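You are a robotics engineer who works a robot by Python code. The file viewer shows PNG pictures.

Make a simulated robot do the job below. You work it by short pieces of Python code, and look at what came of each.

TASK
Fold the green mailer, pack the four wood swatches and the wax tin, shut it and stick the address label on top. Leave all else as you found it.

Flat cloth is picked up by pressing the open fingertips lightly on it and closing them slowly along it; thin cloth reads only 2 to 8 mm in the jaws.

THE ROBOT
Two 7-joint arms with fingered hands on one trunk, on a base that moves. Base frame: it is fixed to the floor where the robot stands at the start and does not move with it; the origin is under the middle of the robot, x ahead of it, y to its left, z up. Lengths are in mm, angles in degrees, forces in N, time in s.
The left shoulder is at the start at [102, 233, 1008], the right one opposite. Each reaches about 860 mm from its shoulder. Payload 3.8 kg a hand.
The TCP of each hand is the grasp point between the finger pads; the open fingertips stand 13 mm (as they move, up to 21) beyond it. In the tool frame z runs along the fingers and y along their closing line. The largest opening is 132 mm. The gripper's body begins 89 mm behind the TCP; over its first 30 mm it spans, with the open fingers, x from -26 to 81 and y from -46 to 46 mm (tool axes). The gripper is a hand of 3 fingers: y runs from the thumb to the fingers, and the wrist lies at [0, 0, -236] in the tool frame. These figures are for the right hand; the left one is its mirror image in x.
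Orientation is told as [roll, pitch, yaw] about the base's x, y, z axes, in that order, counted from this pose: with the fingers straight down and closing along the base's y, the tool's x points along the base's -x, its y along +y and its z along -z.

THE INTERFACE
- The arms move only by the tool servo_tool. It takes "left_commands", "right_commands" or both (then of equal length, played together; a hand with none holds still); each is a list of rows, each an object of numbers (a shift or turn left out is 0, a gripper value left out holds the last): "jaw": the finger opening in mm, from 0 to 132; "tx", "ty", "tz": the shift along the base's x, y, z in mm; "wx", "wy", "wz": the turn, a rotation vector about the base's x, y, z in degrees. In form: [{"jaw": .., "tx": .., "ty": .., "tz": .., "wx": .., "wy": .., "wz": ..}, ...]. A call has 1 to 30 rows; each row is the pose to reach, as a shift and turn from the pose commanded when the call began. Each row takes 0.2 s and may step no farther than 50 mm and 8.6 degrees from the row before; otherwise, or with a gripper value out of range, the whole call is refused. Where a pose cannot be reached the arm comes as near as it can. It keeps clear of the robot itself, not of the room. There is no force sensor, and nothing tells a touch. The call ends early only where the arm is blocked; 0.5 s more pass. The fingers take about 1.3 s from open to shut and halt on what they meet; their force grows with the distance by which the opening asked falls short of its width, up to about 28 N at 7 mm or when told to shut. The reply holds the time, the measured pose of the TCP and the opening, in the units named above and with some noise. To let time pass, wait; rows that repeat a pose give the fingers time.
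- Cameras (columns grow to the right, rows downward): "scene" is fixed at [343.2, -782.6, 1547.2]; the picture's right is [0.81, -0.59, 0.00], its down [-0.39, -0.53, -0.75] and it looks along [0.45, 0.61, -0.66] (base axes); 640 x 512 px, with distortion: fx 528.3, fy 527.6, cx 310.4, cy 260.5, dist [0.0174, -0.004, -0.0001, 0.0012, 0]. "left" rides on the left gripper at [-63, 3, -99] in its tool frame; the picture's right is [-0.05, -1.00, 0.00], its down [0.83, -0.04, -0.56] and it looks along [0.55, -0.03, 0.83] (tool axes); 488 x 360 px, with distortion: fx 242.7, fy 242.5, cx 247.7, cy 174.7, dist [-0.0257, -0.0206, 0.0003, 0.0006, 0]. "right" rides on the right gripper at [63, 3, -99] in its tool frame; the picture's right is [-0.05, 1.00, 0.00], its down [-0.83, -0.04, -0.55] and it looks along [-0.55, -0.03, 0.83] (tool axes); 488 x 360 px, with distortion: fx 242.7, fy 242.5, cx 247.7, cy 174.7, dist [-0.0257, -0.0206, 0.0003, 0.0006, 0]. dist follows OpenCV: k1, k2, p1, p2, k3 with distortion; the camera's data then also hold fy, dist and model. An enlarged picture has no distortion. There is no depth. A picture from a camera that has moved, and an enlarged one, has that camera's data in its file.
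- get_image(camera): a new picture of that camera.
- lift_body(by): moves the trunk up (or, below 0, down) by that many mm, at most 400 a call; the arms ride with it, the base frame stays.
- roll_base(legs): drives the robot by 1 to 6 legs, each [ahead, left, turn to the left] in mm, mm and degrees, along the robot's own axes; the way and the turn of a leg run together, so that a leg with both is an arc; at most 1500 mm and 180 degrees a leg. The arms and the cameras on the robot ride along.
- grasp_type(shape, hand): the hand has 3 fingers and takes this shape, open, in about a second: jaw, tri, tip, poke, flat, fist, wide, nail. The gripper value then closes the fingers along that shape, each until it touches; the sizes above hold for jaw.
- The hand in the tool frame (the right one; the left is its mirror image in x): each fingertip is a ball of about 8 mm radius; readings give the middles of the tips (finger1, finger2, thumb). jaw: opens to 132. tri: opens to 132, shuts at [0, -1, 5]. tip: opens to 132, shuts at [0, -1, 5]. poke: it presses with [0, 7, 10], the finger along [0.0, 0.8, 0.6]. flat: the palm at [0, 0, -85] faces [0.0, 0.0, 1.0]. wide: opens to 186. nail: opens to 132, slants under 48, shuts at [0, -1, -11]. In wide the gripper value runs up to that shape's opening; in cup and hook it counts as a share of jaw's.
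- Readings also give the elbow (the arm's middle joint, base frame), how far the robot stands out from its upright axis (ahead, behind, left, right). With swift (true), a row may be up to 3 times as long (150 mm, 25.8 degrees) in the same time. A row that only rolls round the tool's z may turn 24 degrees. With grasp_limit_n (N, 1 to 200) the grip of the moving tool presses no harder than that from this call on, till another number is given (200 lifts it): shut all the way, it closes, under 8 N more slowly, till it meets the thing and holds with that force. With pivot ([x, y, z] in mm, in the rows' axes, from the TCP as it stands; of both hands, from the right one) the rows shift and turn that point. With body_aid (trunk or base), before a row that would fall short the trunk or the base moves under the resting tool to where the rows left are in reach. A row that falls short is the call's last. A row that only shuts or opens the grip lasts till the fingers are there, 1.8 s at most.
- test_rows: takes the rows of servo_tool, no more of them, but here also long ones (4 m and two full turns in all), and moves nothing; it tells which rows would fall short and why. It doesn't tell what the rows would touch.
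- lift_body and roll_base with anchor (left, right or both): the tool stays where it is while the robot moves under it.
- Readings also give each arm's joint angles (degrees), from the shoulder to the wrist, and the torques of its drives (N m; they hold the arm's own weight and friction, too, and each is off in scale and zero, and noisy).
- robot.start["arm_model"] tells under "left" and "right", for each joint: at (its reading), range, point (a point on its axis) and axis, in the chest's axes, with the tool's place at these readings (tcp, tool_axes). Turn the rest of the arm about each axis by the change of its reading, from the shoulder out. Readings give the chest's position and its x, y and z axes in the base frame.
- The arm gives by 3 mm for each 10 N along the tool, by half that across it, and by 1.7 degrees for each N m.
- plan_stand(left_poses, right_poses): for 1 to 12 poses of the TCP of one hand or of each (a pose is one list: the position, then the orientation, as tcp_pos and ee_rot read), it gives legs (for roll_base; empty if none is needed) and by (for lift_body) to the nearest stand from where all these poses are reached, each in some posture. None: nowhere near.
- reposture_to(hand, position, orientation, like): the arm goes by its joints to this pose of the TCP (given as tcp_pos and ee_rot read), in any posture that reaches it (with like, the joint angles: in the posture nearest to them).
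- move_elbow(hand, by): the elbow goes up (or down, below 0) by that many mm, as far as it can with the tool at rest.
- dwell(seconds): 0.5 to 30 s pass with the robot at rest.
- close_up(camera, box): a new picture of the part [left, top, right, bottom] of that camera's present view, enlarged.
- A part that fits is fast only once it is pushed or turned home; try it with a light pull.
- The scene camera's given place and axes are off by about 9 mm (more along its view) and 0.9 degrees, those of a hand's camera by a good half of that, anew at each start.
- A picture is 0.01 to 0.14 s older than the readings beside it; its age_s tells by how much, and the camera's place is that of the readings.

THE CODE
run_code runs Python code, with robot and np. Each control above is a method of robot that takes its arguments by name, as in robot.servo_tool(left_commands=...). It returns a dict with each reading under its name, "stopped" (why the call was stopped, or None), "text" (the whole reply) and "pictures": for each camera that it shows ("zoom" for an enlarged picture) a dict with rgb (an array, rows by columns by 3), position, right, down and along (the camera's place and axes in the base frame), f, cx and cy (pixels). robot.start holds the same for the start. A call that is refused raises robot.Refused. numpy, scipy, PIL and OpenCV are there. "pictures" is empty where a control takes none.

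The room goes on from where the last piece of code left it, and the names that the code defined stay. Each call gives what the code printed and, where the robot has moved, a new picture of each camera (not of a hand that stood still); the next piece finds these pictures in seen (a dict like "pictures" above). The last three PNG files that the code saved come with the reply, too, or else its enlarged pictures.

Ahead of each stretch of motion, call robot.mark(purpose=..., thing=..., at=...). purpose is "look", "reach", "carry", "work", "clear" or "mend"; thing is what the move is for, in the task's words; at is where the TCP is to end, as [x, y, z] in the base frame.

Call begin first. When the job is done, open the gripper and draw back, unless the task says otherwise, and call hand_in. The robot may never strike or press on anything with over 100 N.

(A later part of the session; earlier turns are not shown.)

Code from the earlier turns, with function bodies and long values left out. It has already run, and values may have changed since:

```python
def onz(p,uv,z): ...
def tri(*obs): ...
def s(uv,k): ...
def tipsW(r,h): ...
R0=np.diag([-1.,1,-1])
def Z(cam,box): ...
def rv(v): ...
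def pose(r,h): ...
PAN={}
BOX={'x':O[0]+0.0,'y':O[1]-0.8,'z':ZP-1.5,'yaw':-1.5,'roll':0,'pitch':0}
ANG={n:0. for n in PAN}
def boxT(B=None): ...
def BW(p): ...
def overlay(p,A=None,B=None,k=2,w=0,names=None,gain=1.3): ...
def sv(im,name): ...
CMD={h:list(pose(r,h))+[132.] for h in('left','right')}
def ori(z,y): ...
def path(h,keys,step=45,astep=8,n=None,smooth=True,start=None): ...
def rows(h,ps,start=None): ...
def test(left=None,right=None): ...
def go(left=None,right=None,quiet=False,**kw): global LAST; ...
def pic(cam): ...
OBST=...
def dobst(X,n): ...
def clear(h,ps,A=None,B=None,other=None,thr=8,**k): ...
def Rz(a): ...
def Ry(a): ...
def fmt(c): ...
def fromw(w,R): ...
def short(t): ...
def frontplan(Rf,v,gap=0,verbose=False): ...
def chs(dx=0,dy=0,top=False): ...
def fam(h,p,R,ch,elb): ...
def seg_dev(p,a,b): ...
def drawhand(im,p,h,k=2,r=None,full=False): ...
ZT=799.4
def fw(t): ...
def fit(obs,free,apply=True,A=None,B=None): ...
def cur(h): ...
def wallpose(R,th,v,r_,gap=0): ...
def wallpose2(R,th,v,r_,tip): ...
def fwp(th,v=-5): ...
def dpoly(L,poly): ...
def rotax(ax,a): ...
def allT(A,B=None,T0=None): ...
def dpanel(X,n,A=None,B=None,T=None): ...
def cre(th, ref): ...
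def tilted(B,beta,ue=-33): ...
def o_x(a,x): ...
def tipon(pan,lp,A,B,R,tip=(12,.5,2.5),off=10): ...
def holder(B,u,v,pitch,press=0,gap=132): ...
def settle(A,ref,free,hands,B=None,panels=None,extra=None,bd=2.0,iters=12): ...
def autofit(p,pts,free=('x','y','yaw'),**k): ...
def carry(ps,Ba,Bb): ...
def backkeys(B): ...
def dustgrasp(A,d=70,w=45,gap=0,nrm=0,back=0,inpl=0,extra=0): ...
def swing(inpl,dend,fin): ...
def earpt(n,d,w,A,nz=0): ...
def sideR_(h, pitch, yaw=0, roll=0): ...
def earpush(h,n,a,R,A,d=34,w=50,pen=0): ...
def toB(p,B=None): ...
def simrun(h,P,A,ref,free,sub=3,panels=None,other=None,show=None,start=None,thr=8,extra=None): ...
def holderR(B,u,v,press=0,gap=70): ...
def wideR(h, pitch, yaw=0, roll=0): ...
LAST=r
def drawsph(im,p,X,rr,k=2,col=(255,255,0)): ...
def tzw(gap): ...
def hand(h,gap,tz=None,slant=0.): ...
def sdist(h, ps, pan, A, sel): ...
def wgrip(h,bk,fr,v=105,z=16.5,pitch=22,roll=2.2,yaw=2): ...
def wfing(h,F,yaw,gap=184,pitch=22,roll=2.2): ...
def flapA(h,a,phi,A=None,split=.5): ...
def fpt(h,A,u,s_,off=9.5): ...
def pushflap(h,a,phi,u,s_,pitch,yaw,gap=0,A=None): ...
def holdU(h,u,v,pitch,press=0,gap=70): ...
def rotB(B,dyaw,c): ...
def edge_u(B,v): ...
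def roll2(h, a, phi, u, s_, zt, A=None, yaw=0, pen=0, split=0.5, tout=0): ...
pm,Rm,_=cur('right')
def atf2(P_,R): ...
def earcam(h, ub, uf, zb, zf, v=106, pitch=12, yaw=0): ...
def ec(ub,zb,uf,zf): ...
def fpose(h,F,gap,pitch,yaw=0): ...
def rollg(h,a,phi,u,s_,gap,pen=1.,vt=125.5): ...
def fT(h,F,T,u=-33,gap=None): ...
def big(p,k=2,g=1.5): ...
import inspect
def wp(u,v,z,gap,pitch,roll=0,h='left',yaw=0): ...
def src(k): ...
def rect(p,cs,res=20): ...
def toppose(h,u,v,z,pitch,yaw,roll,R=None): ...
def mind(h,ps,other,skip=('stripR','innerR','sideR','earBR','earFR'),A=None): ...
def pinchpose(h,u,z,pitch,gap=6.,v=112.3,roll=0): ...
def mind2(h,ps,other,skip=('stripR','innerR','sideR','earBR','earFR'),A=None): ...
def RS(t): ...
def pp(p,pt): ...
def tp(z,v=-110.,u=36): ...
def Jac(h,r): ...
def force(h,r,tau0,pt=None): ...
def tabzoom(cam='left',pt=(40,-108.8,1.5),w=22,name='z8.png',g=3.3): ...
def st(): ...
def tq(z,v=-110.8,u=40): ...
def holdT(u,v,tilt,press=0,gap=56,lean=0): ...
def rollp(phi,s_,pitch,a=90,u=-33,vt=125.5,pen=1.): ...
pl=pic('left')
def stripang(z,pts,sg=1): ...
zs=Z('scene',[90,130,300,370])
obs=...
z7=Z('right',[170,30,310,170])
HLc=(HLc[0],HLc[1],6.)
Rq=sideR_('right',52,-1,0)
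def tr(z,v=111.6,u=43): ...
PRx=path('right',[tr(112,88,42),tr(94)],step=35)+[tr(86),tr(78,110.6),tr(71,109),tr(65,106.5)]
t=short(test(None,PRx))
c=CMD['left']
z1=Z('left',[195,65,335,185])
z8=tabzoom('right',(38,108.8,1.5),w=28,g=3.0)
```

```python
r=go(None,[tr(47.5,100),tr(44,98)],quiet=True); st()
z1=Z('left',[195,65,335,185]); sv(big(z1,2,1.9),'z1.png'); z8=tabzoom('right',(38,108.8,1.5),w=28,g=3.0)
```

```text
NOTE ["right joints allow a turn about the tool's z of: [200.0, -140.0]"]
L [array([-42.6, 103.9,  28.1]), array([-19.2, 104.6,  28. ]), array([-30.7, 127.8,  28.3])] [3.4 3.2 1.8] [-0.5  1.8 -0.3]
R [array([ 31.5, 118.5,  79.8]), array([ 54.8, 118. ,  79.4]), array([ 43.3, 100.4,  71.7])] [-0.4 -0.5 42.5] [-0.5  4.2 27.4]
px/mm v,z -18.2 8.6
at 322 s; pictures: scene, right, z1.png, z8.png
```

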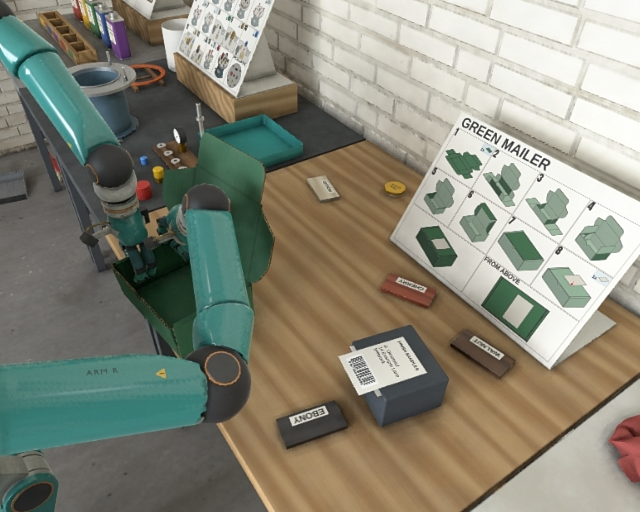

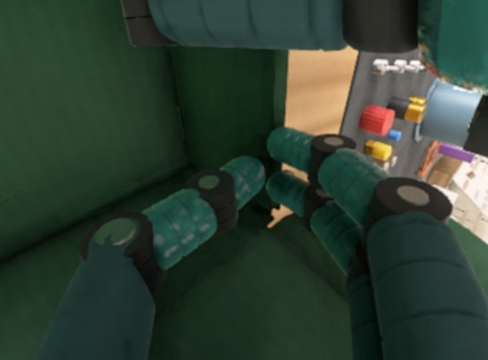

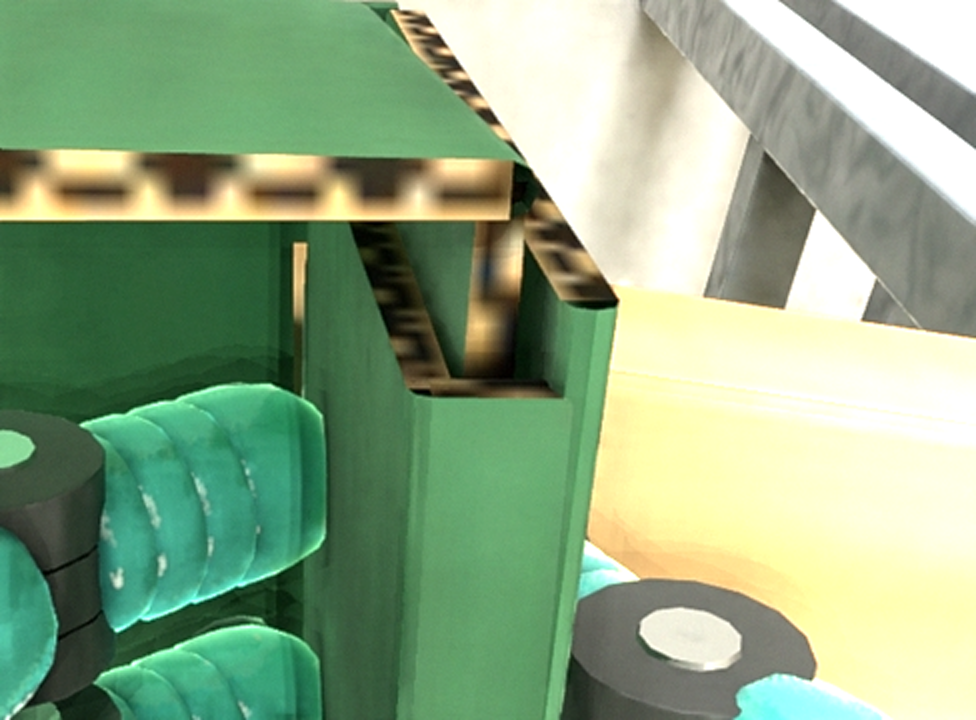

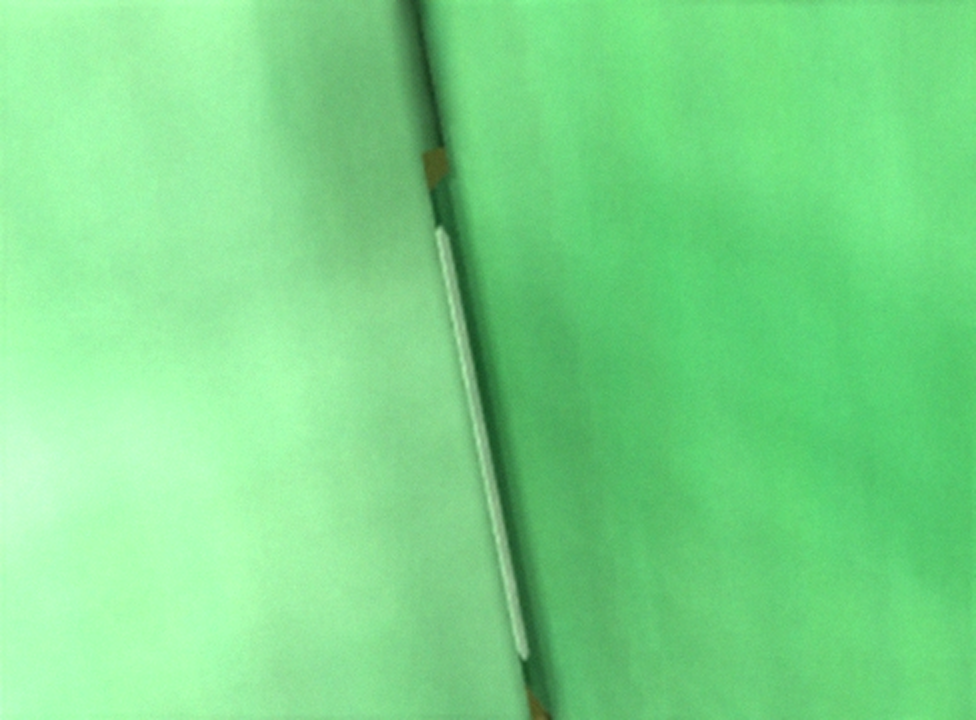

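```python
PRx=[tr(54,102),tr(66,106),tr(78,109),tr(89,109),tr(104,100)]
robot.mark(purpose='clear',thing='green mailer: left side wall',at=list(map(float,PRx[-1][0])))
r=go(None,PRx,quiet=True); st()
z1=Z('left',[195,65,335,185]); sv(big(z1,2,1.9),'z1.png'); z8=tabzoom('right',(38,108.8,1.5),w=28,g=3.0)
ps=pic('scene')
for uv in [(180,423),(101,270),(15,198)]: print(uv,onz(ps,uv,0))
print(robot.start['stands out'],LAST['stands out'],robot.start['chest position'],robot.start['trunk travel left (down, up)'])
```

```text
NOTE ["right joints allow a turn about the tool's z of: [190.0, -140.0]"]
L [array([-42.7, 100.9,  29.4]), array([-19.2, 102.8,  30.1]), array([-30.5, 125. ,  31.9])] [-1.2 -0.2  4.3] [-0.5 -0.   1.8]
R [array([ 31.6, 103.7, 102.6]), array([ 55.1, 103.8, 102.2]), array([ 43.4,  97.2, 102. ])] [-1.2 -3.7  0.5] [ 0.   0.4 -1.8]
px/mm v,z -16.4 5.9
(180, 423) [579.4 200.1   0. ]
(101, 270) [ 641.4 1063.3    0. ]
(15, 198) [ 492.9 1827.5    0. ]
[524.0, 289.0, 377.0, 578.0] [559.0, 280.0, 407.0, 387.0] [55.4, -0.7, 1002.3] [-300.0, 182.0]
at 326 s; pictures: scene, right, z1.png, z8.png
```

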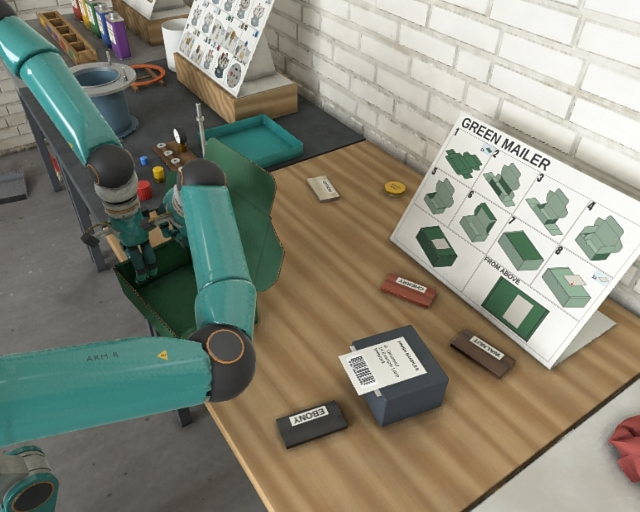

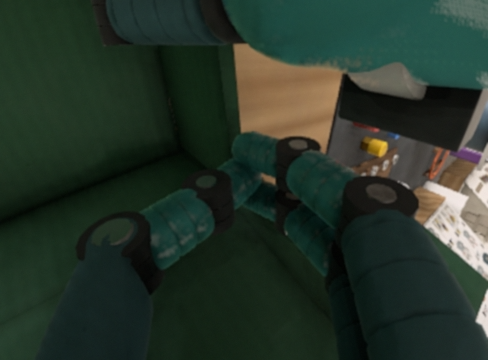

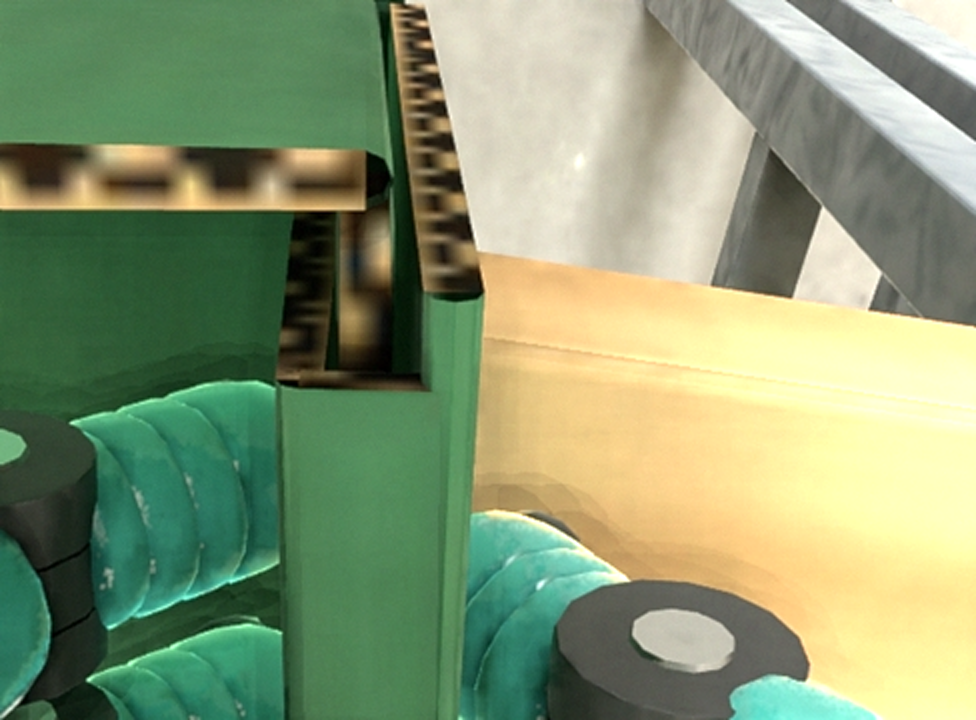

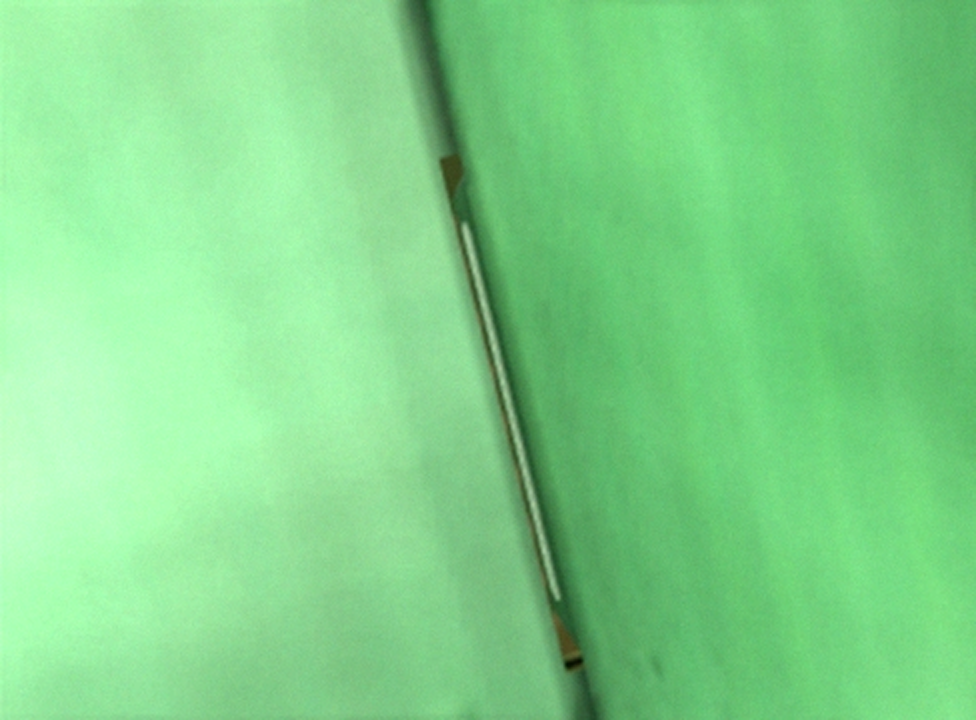

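```python
for uv in [(640,385),(465,512),(243,472),(268,511),(103,228),(365,140)]: print(uv,onz(ps,uv,799.4))
def probe(h,P,R,via=None):
    keys=(via or [])+[(np.array(P,float),R,0.)]
    return robot.test_rows(**{h+'_commands':rows(h,keys)})['text'].split('\n')[0][:230]
Rp=ori(np.array([-0.35,0.7,-0.62]),np.array([0,0.66,0.75]))
for z in (850,750,600,450,330):
    for x in (380,320,260,200,140):
        via=[(np.array([450,-200,1000.]),CMD['right'][1],0.),(np.array([430,-200,z]),Rp,0.)]
        print(z,x,probe('right',[x,-120,z],Rp,via))
```

```text
(640, 385) [1107.7 -703.7  799.4]
(465, 512) [ 707.7 -668.8  799.4]
(243, 472) [ 491.9 -438.2  799.4]
(268, 511) [ 490.3 -506.2  799.4]
(103, 228) [539.  237.4 799.4]
(365, 140) [1287.9  196.2  799.4]
850 380 every row is in reach
850 320 every row is in reach
850 260 right hand would fall short: row 3 (row 3: joint 4 at its end (1 is at the shoulder); short by 69.0 mm and 0.0 degrees; the last pose is in reach with the trunk moved by 50.0 mm; with body_aid the robot looks for a place from whic
850 200 right hand would fall short: row 3 (row 3: joint 4 at its end (1 is at the shoulder); short by 131.0 mm and 0.0 degrees; no clear posture reaches the last pose from here; it does with the base -100.0 mm ahead and 0.0 to the left; 
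850 140 right hand would fall short: row 3 (row 3: joint 4 at its end (1 is at the shoulder); short by 189.0 mm and 0.0 degrees; no clear posture reaches the last pose from here; it does with the base -141.0 mm ahead and 141.0 to the left
750 380 every row is in reach
750 320 every row is in reach
750 260 every row is in reach
750 200 right hand would fall short: row 3 (row 3: joint 4 at its end (1 is at the shoulder); short by 45.0 mm and 0.0 degrees; the last pose is in reach with the trunk moved by 50.0 mm; with body_aid the robot looks for a place from whic
750 140 right hand would fall short: row 3 (row 3: joint 4 at its end (1 is at the shoulder); short by 104.0 mm and 0.0 degrees; the last pose is in reach with the trunk moved by 50.0 mm; with body_aid the robot looks for a place from whi
600 380 every row is in reach
600 320 every row is in reach
600 260 every row is in reach
600 200 every row is in reach
600 140 every row is in reach
450 380 every row is in reach
450 320 every row is in reach
450 260 every row is in reach
450 200 right hand would fall short: row 3 (row 3: the arm would meet the robot's body; short by 19.0 mm and 0.0 degrees; the last pose is in reach with the trunk moved by 50.0 mm; with body_aid the robot looks for a place from which the 
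450 140 right hand would fall short: row 3 (row 3: the arm would meet the robot's body; short by 93.0 mm and 0.0 degrees; no clear posture reaches the last pose from here; it does with the base -100.0 mm ahead and 0.0 to the left; with bo
330 380 right hand would fall short: row 2, 3 (row 2: the arm is stretched; short by 79.0 mm and 3.0 degrees; the last pose is in reach with the trunk moved by -100.0 mm; with body_aid the robot looks for a place from which the rows are i
330 320 right hand would fall short: row 2, 3 (row 2: the arm is stretched; short by 79.0 mm and 3.0 degrees; the last pose is in reach with the trunk moved by -100.0 mm; with body_aid the robot looks for a place from which the rows are i
330 260 right hand would fall short: row 2, 3 (row 2: the arm is stretched; short by 79.0 mm and 3.0 degrees; the last pose is in reach with the trunk moved by -50.0 mm; with body_aid the robot looks for a place from which the rows are in
330 200 right hand would fall short: row 2, 3 (row 2: the arm is stretched; short by 79.0 mm and 3.0 degrees; no clear posture reaches the last pose from here; it does with the base -100.0 mm ahead and 0.0 to the left and the trunk moved 
330 140 right hand would fall short: row 2, 3 (row 2: the arm is stretched; short by 79.0 mm and 3.0 degrees; no clear posture reaches the last pose from here; it does with the base 71.0 mm ahead and 71.0 to the left and the trunk moved b
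at 329 s; pictures: scene
```

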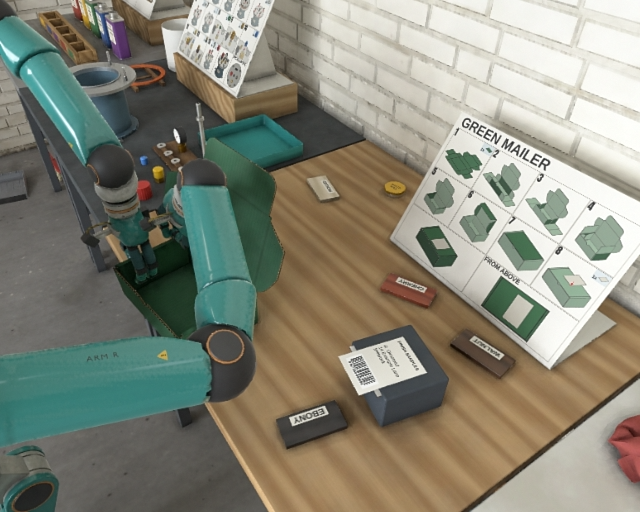

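```python
Rp=ori(np.array([-0.92,0.39,0.]),np.array([0,0,1.]))
for z in (700,780,850,950,1050):
    out=[]
    for x in (300,260,220,180,140):
        via=[(np.array([450,-250,1000.]),CMD['right'][1],0.),(np.array([400,-150,z]),ori(np.array([-0.3,0.95,0.]),np.array([0,0,1.])),0.),(np.array([330,-110,z]),Rp,0.)]
        t=probe('right',[x,-100,z],Rp,via); out.append((x,t[:14] if t.startswith('every') else t[29:110]))
    print(z,out)
BN=dict(BOX,x=680.,y=-150.,yaw=0.)
def carryB(ps,B0,B1):
    R0_,t0=boxT(B0); R1_,t1=boxT(B1); return (R1_@R0_.T@(ps[0]-t0)+t1,R1_@R0_.T@ps[1],ps[2])
kL=carryB(CMD['left'],BOX,BN); PLc=path('left',[kL],step=25); print(kL[0],short(test(PLc)))
```

```text
700 [(300, 'every row is i'), (260, 'every row is i'), (220, 'every row is i'), (180, 'every row is i'), (140, 'every row is i')]
780 [(300, 'every row is i'), (260, 'every row is i'), (220, 'every row is i'), (180, 'every row is i'), (140, "row 4 (row 4: the arm would meet the robot's body; short by 6.0 mm and 0.0 degree")]
850 [(300, 'every row is i'), (260, 'every row is i'), (220, "row 4 (row 4: the arm would meet the robot's body; short by 11.0 mm and 0.0 degre"), (180, "row 4 (row 4: the arm would meet the robot's body; short by 50.0 mm and 0.0 degre"), (140, "row 4 (row 4: the arm would meet the robot's body; short by 91.0 mm and 0.0 degre")]
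950 [(300, 'every row is i'), (260, "row 4 (row 4: the arm would meet the robot's body; short by 41.0 mm and 0.0 degre"), (220, "row 4 (row 4: the arm would meet the robot's body; short by 80.0 mm and 0.0 degre"), (180, "row 4 (row 4: the arm would meet the robot's body; short by 120.0 mm and 0.0 degr"), (140, "row 4 (row 4: the arm would meet the robot's body; short by 159.0 mm and 0.0 degr")]
1050 [(300, 'every row is i'), (260, "row 4 (row 4: the arm would meet the robot's body; short by 25.0 mm and 0.0 degre"), (220, "row 4 (row 4: the arm would meet the robot's body; short by 64.0 mm and 0.0 degre"), (180, "row 4 (row 4: the arm would meet the robot's body; short by 104.0 mm and 0.0 degr"), (140, "row 4 (row 4: the arm would meet the robot's body; short by 144.0 mm and 0.0 degr")]
[649.4 -33.4 833.4] left hand would fall short: row 3, 4, 5 (row 3: the arm would meet the other arm; short by 21.0 mm and 0.0 degrees; the last pose is in reach with the trunk moved by -50.0 mm; with body_aid the robot looks for a place from which the rows are in reach)
at 332 s; pictures: scene
```

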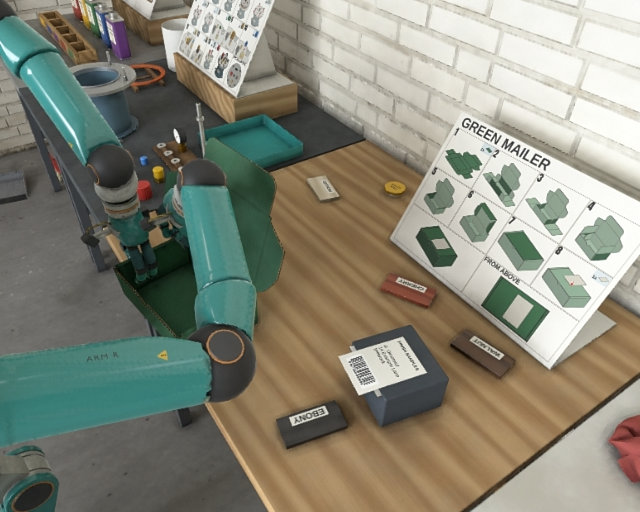

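```python
BN=dict(BOX,x=688.,y=-150.,yaw=0.)
def down(yaw): return Rz(yaw)@R0
EB=np.array([618.3,-439.5,ZT]); REb=down(-16.3)
keysR=[(BW([30,40,135]),sideR_('right',58,0),10),(BW([10,-120,140]),sideR_('right',76,-4),45),(EB+[-5,70,95],rv(np.array([1,0,0.])*3)@down(-12),72),(EB+[0,0,62],REb,76)]
PRx=path('right',keysR,step=42)
kL=carryB(CMD['left'],BOX,BN); n0=3; PLc=[tuple(CMD['left'])]*n0+path('left',[kL],n=len(PRx)-n0-1)
Bs=[BOX]*n0+[{k:BOX[k]+(BN[k]-BOX[k])*t for k in BOX} for t in np.linspace(0,1,len(PRx)-n0)[1:]]; PLc.append(PLc[-1]); Bs.append(BN)
for a,b,B_ in zip(PRx,PLc,Bs): print(np.round(a[0]),np.round(b[0]),fmt(clear('right',a,ANG,B_,other=b,thr=15)))
print(short(test(PLc,PRx)))
```

```text
[605. -35. 928.] [538.  15. 833.] other:backbox/f1tip:18
[600. -70. 937.] [538.  15. 833.] 
[ 596. -108.  939.] [538.  15. 833.] 
[ 592. -147.  940.] [553.   9. 833.] 
[ 590. -186.  941.] [568.   3. 833.] 
[ 589. -224.  941.] [583.  -3. 833.] 
[ 593. -261.  935.] [598.  -9. 833.] 
[ 600. -298.  924.] [612. -15. 833.] 
[ 608. -334.  909.] [627. -21. 833.] 
[ 613. -370.  894.] [642. -27. 833.] 
[ 616. -405.  879.] [657. -33. 833.] 
[ 618. -440.  861.] [657. -33. 833.] 
every row is in reach
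at 334 s; pictures: scene
```

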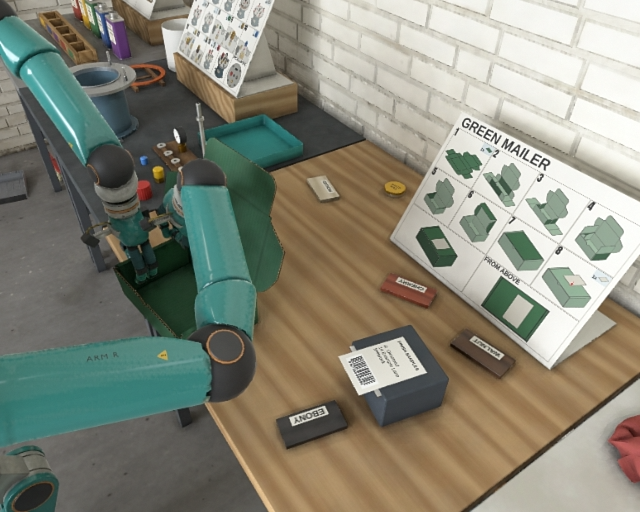

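```python
PLc=[(p+[0,0,1.8*min(1,i/2)],R,g) for i,(p,R,g) in enumerate(PLc)]
PLc[-1]=(PLc[-1][0],PLc[-1][1],12.); PLc.append((PLc[-1][0],PLc[-1][1],34.))
robot.mark(purpose='carry',thing='green mailer (fully onto the table); right hand to the ebony swatch',at=list(map(float,PLc[-1][0])))
r=go(PLc,PRx); BOX.update(BN); RB=boxT()[0]
ANG.update(stripL=87,innerL=93)
zs=Z('scene',[120,110,360,360]); sv(overlay(zs),'s.png'); z1=Z('left',[150,50,330,230]); sv(big(z1,2,2.2),'z1.png'); pr=pic('right'); sv(big(pr,2,1.2),'r.png')
```

```text
NOTE ["left joints allow a turn about the tool's z of: [320.0, -40.0]", "right joints allow a turn about the tool's z of: [200.0, -130.0]"]
left tcp [657.  -34.2 834.3] err [-0.4 -0.8 -0.9] aerr [-0.3 -0.1 -0.1] gap 34.8 tips [[-13.4, 24.5, 4.8], [12.1, 24.6, 5.1], [0.4, -25.8, 4.4]] 
    q [128.4, 40.3, -112.4, 84.1, -65.7, 61.7, 150.1] tau [17.15, 3.74, 5.48, -2.07, -0.05, -0.07, 0.03] elbow [502.8, 186.9, 1199.0]
right tcp [ 617.2 -439.1  862.8] err [-1.1  0.4  1.4] aerr [ 0.3 -0.1  0.1] gap 76.0 tips [[11.6, 45.8, 5.5], [-12.4, 44.9, 5.8], [-0.4, -46.9, 3.2]] 
    q [79.4, 81.7, -51.6, 100.1, 90.4, -89.8, -35.9] tau [12.07, 9.23, 6.52, -0.02, 0.04, -0.02, -0.02] elbow [363.1, -599.2, 1098.4]
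t 338.4 stopped None chest [145.6, -89.3, 1101.0]
at 338 s; pictures: scene, right, left, s.png, z1.png, r.png
```

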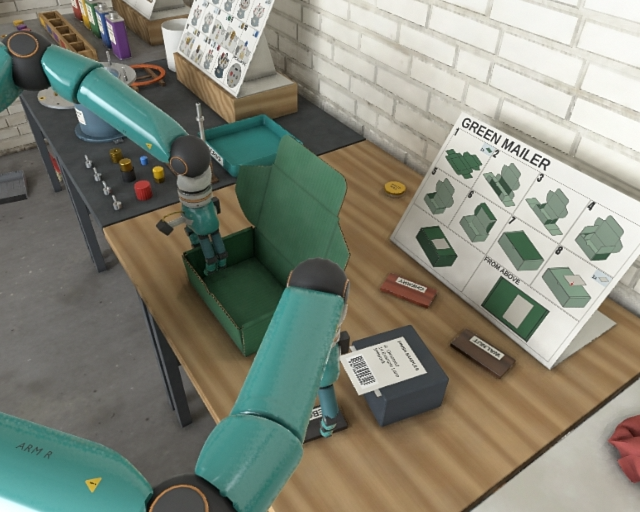

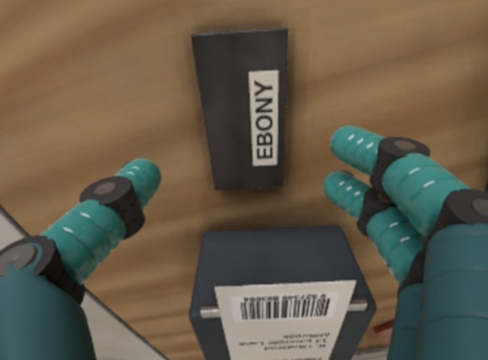

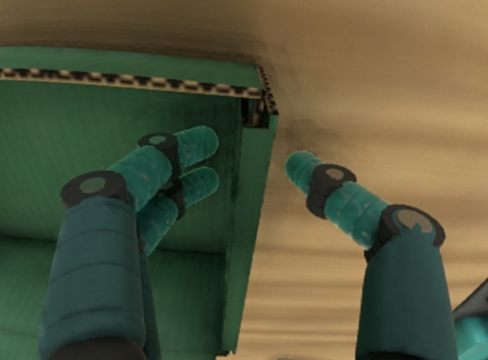

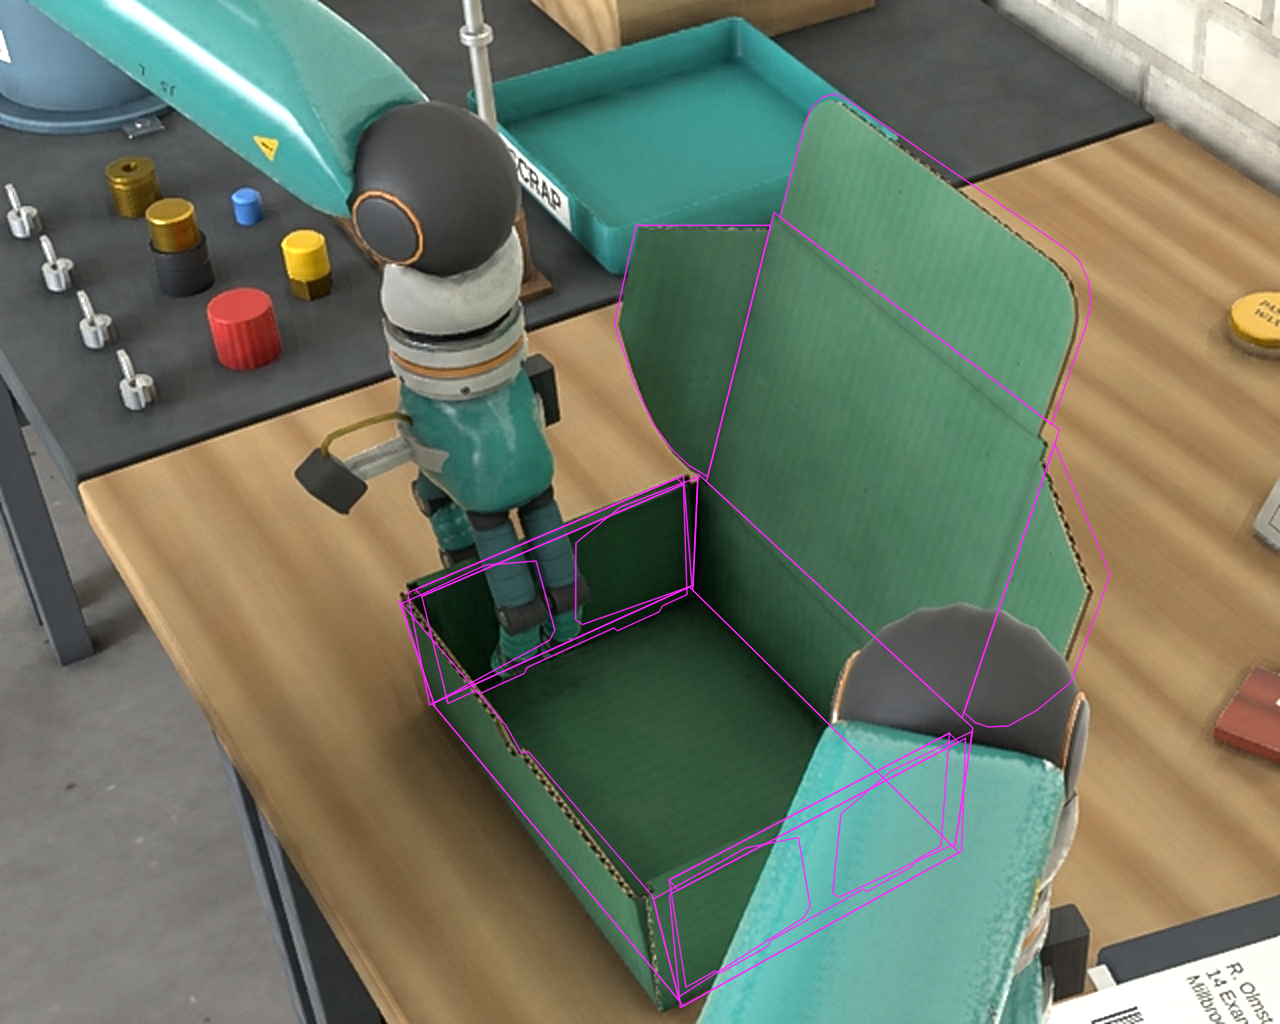

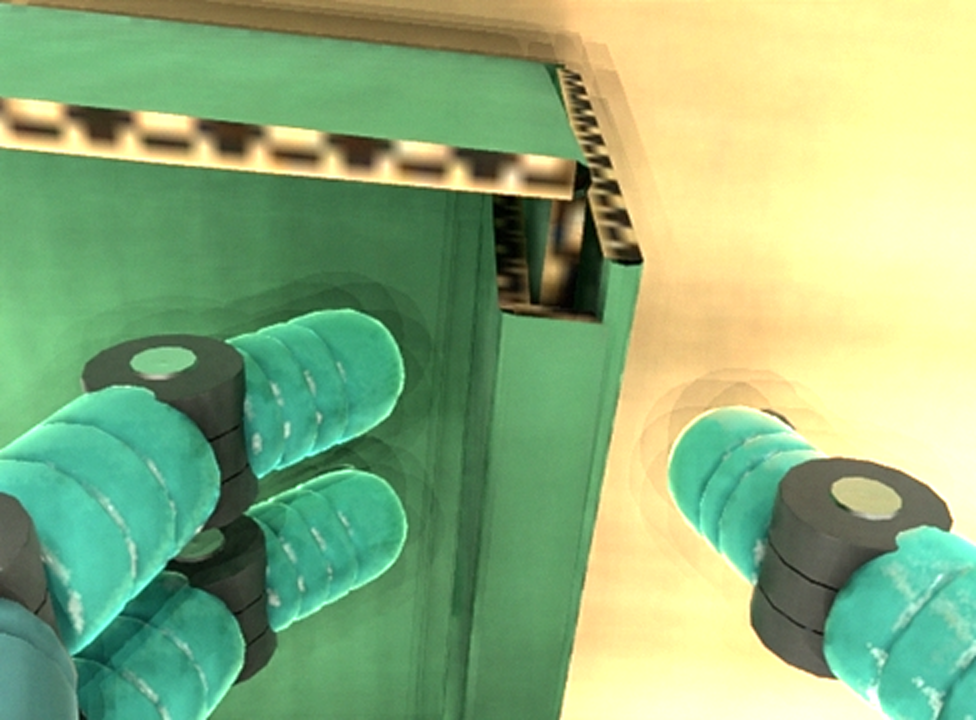

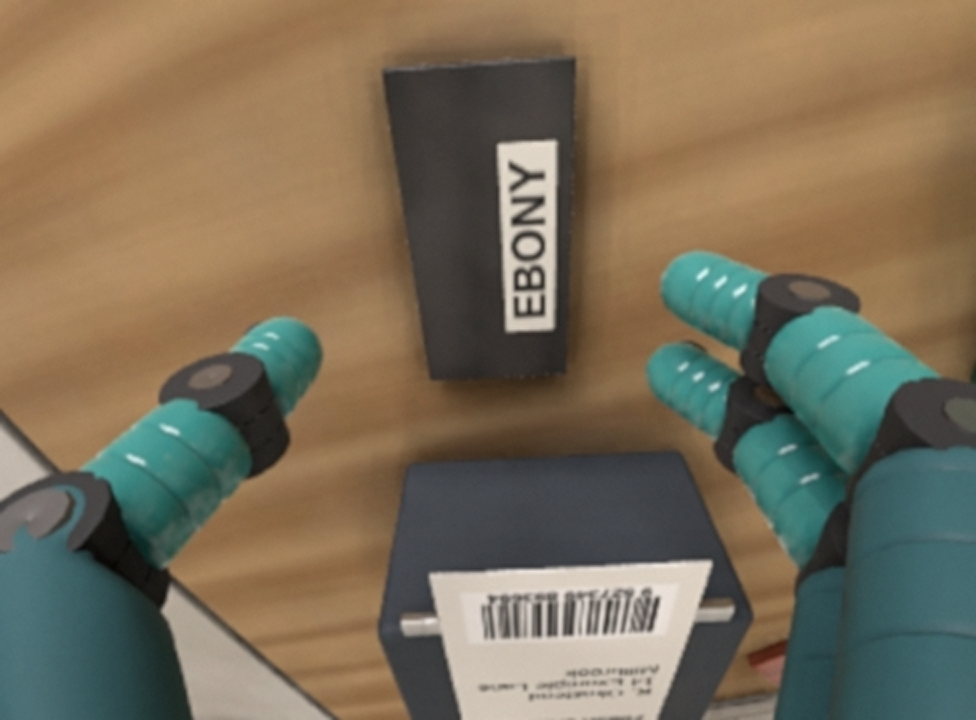

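```python
cs_=[onz(pr,s(uv,2),ZT+10) for uv in [(385,71),(576,58),(566,374),(430,379)]]
def rectfit(c):
    c=np.array(c); m=c.mean(0); a=(c[3]-c[0]+c[2]-c[1])/2; b=(c[1]-c[0]+c[2]-c[3])/2
    print('centre',m,'len',np.linalg.norm(a).round(1),'wid',np.linalg.norm(b).round(1),'yaw',np.degrees(np.arctan2(a[1],a[0])).round(1),(np.degrees(np.arctan2(b[1],b[0]))-90).round(1)); return m
EBc=rectfit(cs_)
zl_=Z('right',[185,265,385,360]); sv(big(zl_,2,1.0),'zl.png'); zsl=Z('scene',[330,315,460,430]); sv(big(zsl,2,1.0),'zsl.png'); LABP=(zl_,zsl)
obs=[('front',[-148,112.3,0],zs,s((404,597),2)),('front',[-148,-112.3,0],zs,s((640,897),2)),('front',[-138,0,0],zs,s((515,753),2)),('sideR',[-76,-115.5,0],zs,s((661,1006),2)),('back',[148,112.3,0],zs,s((696,478),2)),
('lid',[293.5,104.5,0],zs,s((772,216),2)),('lid',[293.5,-104.5,0],zs,s((1045,441),2)),('dustL',[264,168,0],zs,s((635,228),2)),('dustR',[264,-168,0],zs,s((1090,590),2)),
('sideL',[-76,188.5,0],z1,s((624,261),2)),('front',[-148,112.3,0],z1,s((575,180),2)),('sideL',[-76,115.5,0],z1,s((568,68),2))]
fit(obs,['x','y','yaw','front','back','lid','dustL','dustR']); RB=boxT()[0]
```

```text
centre [ 615.4 -437.3  809.4] len 100.4 wid 49.9 yaw -16.4 -16.4
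{'x': 684.4, 'y': -149.5, 'yaw': -1.8, 'front': 85.8, 'back': 85.5, 'lid': -13.7, 'dustL': 36.9, 'dustR': 14.0} res mm [2.  1.1 1.2 2.  0.6 0.4 0.3 0.2 0.6 1.1 1.9 1.1]
at 338 s; pictures: zl.png, zsl.png
```

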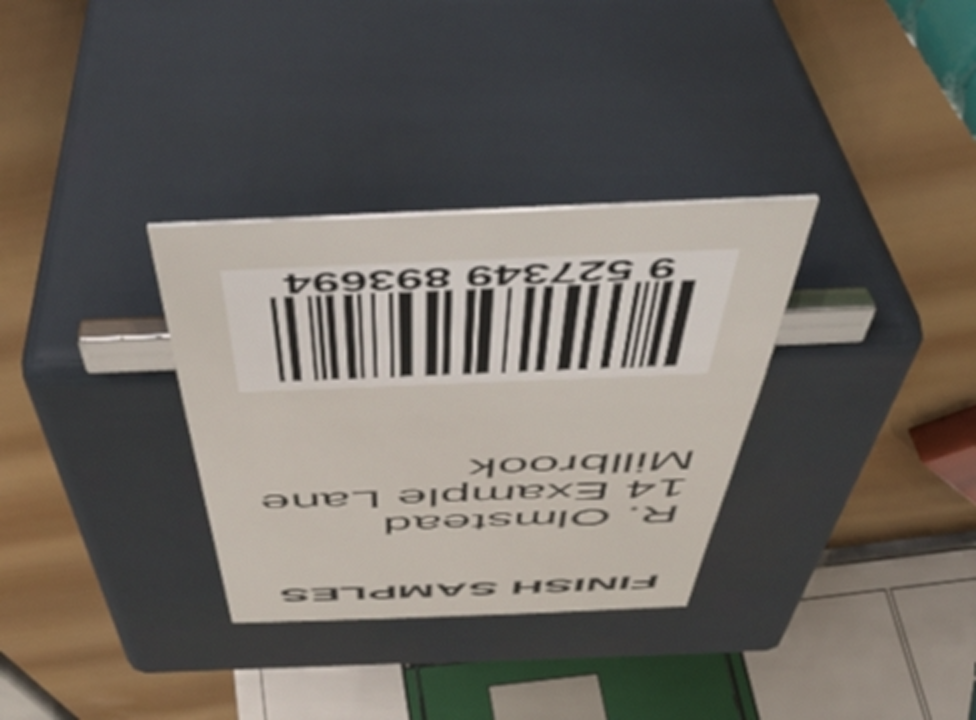

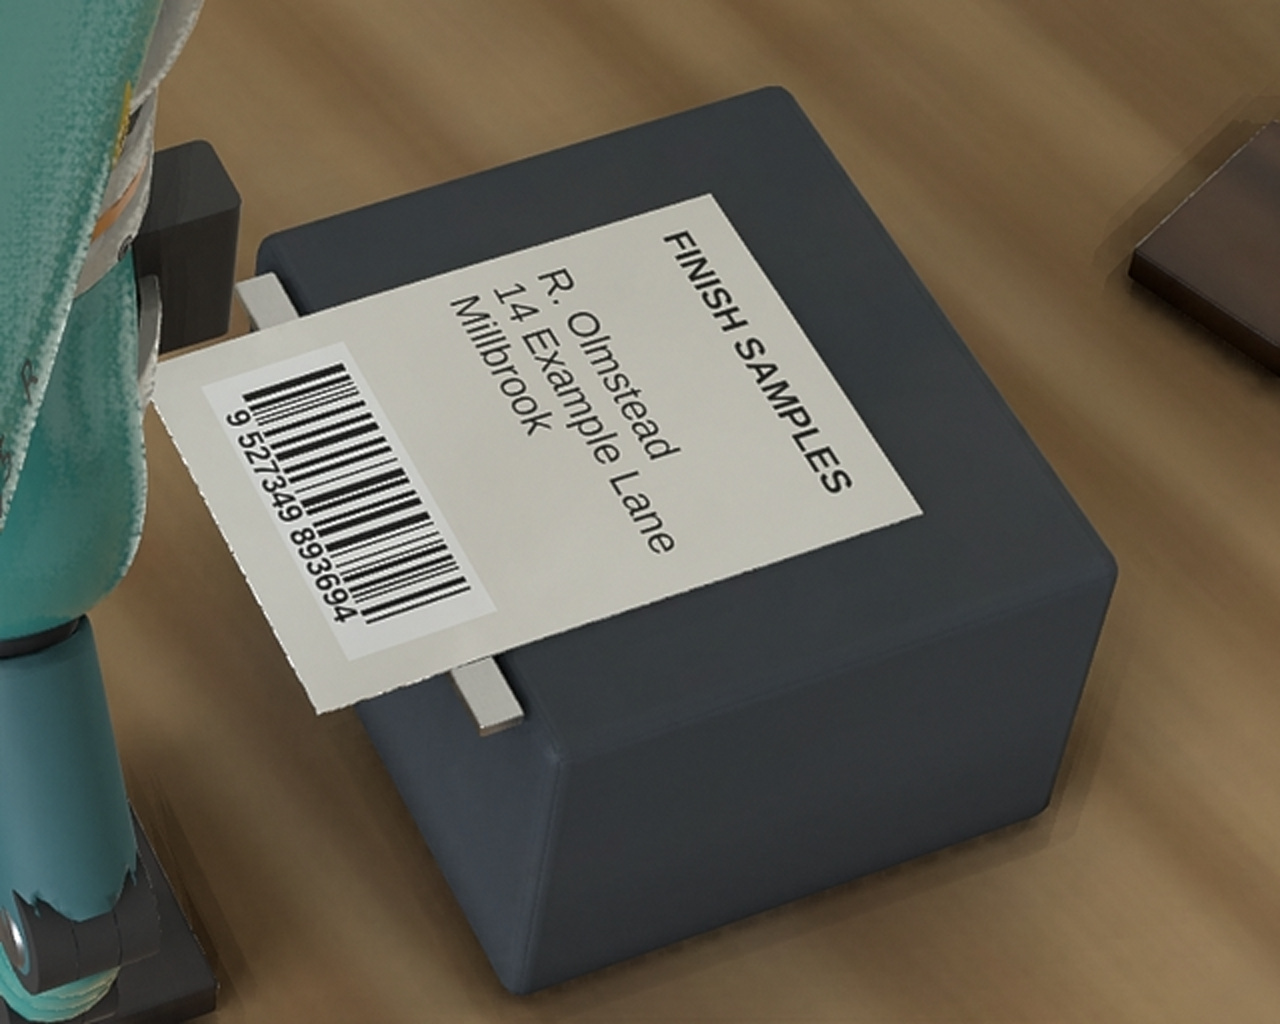

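```python
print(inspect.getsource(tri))
LC=[]
for a,b in [((148,223),(317,712)),((688,605),(711,194)),((232,622),(923,513))]:
    X=tri([(zl_,s(a,2)),(zsl,s(b,2))]); print(X); LC.append(X)
# old left picture at t=217.6
pl=pic('left'); pm,Rm=pose(LAST,'left'); loc=dict(pos=Rm.T@(pl['position']-pm),ax=[Rm.T@np.array(pl[k]) for k in('right','down','along')])
for tcp,yaw_,pts in [([546.4,11.6,845.9],7.9,[(760,458),(757,600),(815,542),(728,580),(735,635),(835,455),(905,440)]),([559.,14.2,850.4],4.6,[(755,480),(785,522),(770,575),(915,365),(976,355)])]:
    Ro=Rz(yaw_)@RB.T@wideR('left',15); po=dict(pl); po['position']=np.array(tcp)+Ro@loc['pos']
    for k,v in zip(('right','down','along'),loc['ax']): po[k]=Ro@v
    for uv in pts: print(uv,[np.round(onz(po,s(uv,2),z)[:2]-[110,-93]).tolist() for z in (0,100,200,300)])
sv(big(Z('scene',[120,290,270,440]),2,1.8),'s.png')
```

```text
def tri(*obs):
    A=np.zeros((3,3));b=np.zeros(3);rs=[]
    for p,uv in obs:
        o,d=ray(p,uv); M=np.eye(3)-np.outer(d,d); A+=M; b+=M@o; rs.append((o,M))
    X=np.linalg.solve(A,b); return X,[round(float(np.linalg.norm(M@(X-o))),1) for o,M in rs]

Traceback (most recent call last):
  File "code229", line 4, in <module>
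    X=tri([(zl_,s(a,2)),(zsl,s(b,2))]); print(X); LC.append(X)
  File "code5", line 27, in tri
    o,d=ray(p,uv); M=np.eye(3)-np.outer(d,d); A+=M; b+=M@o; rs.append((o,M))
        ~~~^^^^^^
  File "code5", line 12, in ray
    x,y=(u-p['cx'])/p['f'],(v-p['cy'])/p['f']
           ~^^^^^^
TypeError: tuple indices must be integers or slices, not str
at 338 s; pictures: none, as the robot has not moved
```

```python
LC=[]
for a,b in [((148,223),(317,712)),((688,605),(711,194)),((232,622),(923,513))]:
    X=tri((zl_,s(a,2)),(zsl,s(b,2))); print(X); LC.append(X[0])
print(onz(zl_,s((818,195),2),LC[0][2]))
pl=pic('left'); pm,Rm=pose(LAST,'left'); loc=dict(pos=Rm.T@(pl['position']-pm),ax=[Rm.T@np.array(pl[k]) for k in('right','down','along')])
for tcp,yaw_,pts in [([546.4,11.6,845.9],7.9,[(760,458),(757,600),(815,542),(728,580),(735,635),(835,455),(905,440)]),([559.,14.2,850.4],4.6,[(755,480),(785,522),(770,575),(915,365),(976,355)])]:
    Ro=Rz(yaw_)@RB.T@wideR('left',15); po=dict(pl); po['position']=np.array(tcp)+Ro@loc['pos']
    for k,v in zip(('right','down','along'),loc['ax']): po[k]=Ro@v
    for uv in pts: print(uv,[np.round(onz(po,s(uv,2),z)[:2]-[110,-93]).tolist() for z in (0,100,200,300)])
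sv(big(Z('scene',[120,290,270,440]),2,1.8),'s.png')
```

```text
(array([ 674.3, -475.5,  876.9]), [0.3, 0.3])
(array([ 805.6, -433.8,  878. ]), [0.6, 0.6])
(array([ 784. , -507.7,  878.8]), [0.1, 0.1])
[ 694.8 -401.3  876.9]
(760, 458) [[-136.0, -415.0], [-75.0, -351.0], [-15.0, -287.0], [46.0, -223.0]]
(757, 600) [[-68.0, -108.0], [-15.0, -77.0], [39.0, -46.0], [92.0, -14.0]]
(815, 542) [[-211.0, -236.0], [-143.0, -191.0], [-74.0, -146.0], [-6.0, -101.0]]
(728, 580) [[-18.0, -137.0], [30.0, -103.0], [78.0, -69.0], [126.0, -34.0]]
(735, 635) [[-16.0, -43.0], [31.0, -19.0], [79.0, 6.0], [127.0, 30.0]]
(835, 455) [[-318.0, -451.0], [-238.0, -383.0], [-158.0, -315.0], [-78.0, -248.0]]
(905, 440) [[-514.0, -521.0], [-413.0, -446.0], [-312.0, -370.0], [-211.0, -295.0]]
(755, 480) [[-129.0, -325.0], [-67.0, -271.0], [-6.0, -217.0], [55.0, -162.0]]
(785, 522) [[-169.0, -235.0], [-103.0, -190.0], [-38.0, -145.0], [28.0, -100.0]]
(770, 575) [[-107.0, -125.0], [-48.0, -92.0], [11.0, -59.0], [70.0, -26.0]]
(915, 365) [[-691.0, -718.0], [-570.0, -622.0], [-449.0, -526.0], [-328.0, -430.0]]
(976, 355) [[-923.0, -783.0], [-777.0, -680.0], [-631.0, -577.0], [-486.0, -474.0]]
at 338 s; pictures: s.png
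```

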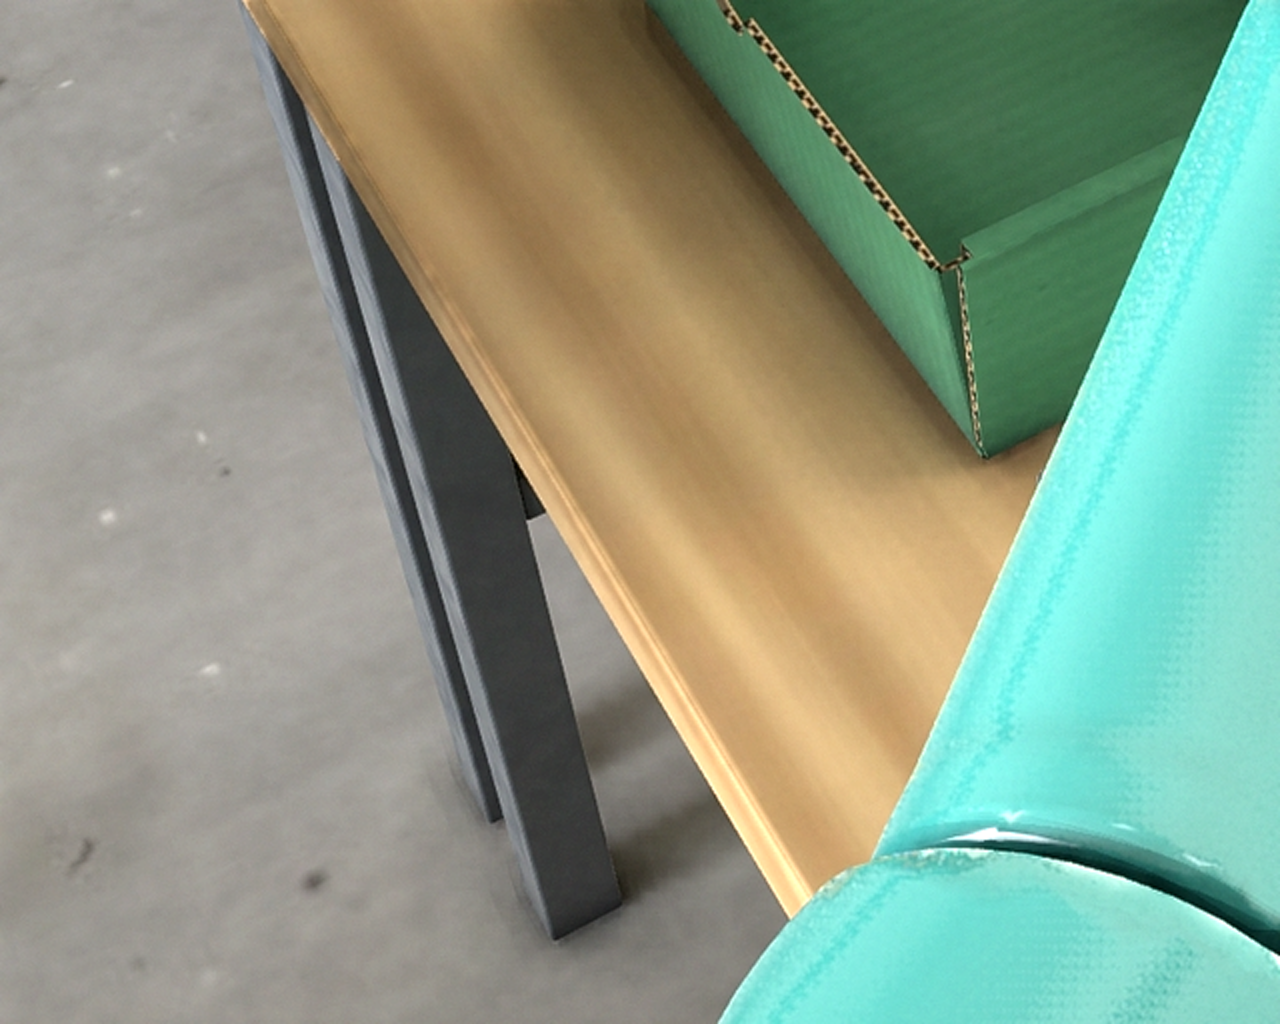

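```python
OBST['label']=((740,-454.6,878),(57.5,38.5,1),-16)
def swclear(ps,half=(50,25,5),off=7.5,A=None,skip=()):
    g=np.array([[x,y,off+z] for x in np.linspace(-half[0],half[0],9) for y in (-half[1],0,half[1]) for z in(-half[2],half[2])]); X=g@ps[1].T+ps[0]; out=[]
    for n in PAN:
        out.append((round(float(dpanel(X,n,A,None).min())),n))
    for n in list(OBST)+['card']:
        if n not in skip: out.append((round(float(dobst(X,n).min())),n))
    return sorted(out)[:2]
ZG=ZT+12.8
REb=down(-16.4); G=np.array([615.6,-437.5,ZG])
STK=np.array([12.,-35.]); RP=down(-90+BOX['yaw'])
def place(n,dz=0,uv=STK,R=RP,gap=0.): return (BW([uv[0],uv[1],1.5+10*n+12.8+dz]),R,gap)
PD=[(G+[0,0,24],REb,70.),(G+[0,0,6],REb,66.),(G,REb,66.)]
keys=[(G+[-3,4,45],REb,0),(G+[0,50,95],down(-35),0),(BW([-20,-115,112]),down(-75),0),(BW([6,-42,100]),RP,0),place(0,45),place(0,8)]
PC=path('right',keys,start=(G,REb,0.),step=42)+[place(0,0.3)]
for k in PC: print(np.round(k[0]),fmt(clear('right',(k[0],k[1],50),thr=10)),swclear(k,skip=('ebony','table')))
c=CMD['left']
keysL=[(c[0]+[0,0,72],c[1],38),(np.array([655,40,930.]),down(150),55),(np.array([725,157,905.]),down(73.5),74)]
PLx=path('left',keysL,step=40)
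for k in PLx: print(np.round(k[0]),fmt(clear('left',k,thr=10)))
print(short(test(PLx,PD+[PD[-1]]*(len(PLx)-3))))
```

```text
[ 613. -434.  853.]  [(33, 'label'), (55, 'disp')]
[ 613. -422.  881.]  [(21, 'label'), (55, 'disp')]
[ 615. -400.  902.]  [(26, 'label'), (59, 'disp')]
[ 617. -379.  908.]  [(31, 'label'), (63, 'disp')]
[ 622. -357.  910.]  [(38, 'label'), (46, 'sideR')]
[ 631. -335.  911.]  [(29, 'sideR'), (29, 'stripR')]
[ 641. -311.  912.]  [(24, 'stripR'), (26, 'innerR')]
[ 652. -286.  913.]  [(25, 'stripR'), (26, 'innerR')]
[ 663. -258.  913.]  [(25, 'stripR'), (26, 'innerR')]
[ 677. -220.  909.]  [(21, 'stripR'), (23, 'innerR')]
[ 689. -192.  901.]  [(21, 'innerR'), (21, 'stripR')]
[ 695. -185.  863.]  [(22, 'innerR'), (26, 'earBR')]
[ 695. -185.  823.] base/f1tip:7 back/f1.7:3 lid/f1.7:5 [(8, 'base'), (23, 'innerR')]
[ 695. -185.  816.] base/f1tip:-0 back/f1.7:2 lid/f1.8:8 table/f1tip:3 [(1, 'base'), (23, 'innerR')]
[657. -33. 882.] innerL/f2tip:10
[657. -33. 908.] 
[657. -23. 918.] 
[656.  -2. 925.] 
[655.  23. 929.] 
[655.  42. 930.] 
[656.  56. 930.] 
[659.  70. 930.] 
[663.  84. 929.] 
[668.  97. 928.] 
[675. 109. 927.] 
[683. 121. 924.] 
[692. 132. 921.] 
[702. 141. 917.] 
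[713. 150. 912.] 
[725. 157. 905.] 
every row is in reach
at 338 s; pictures: scene
```

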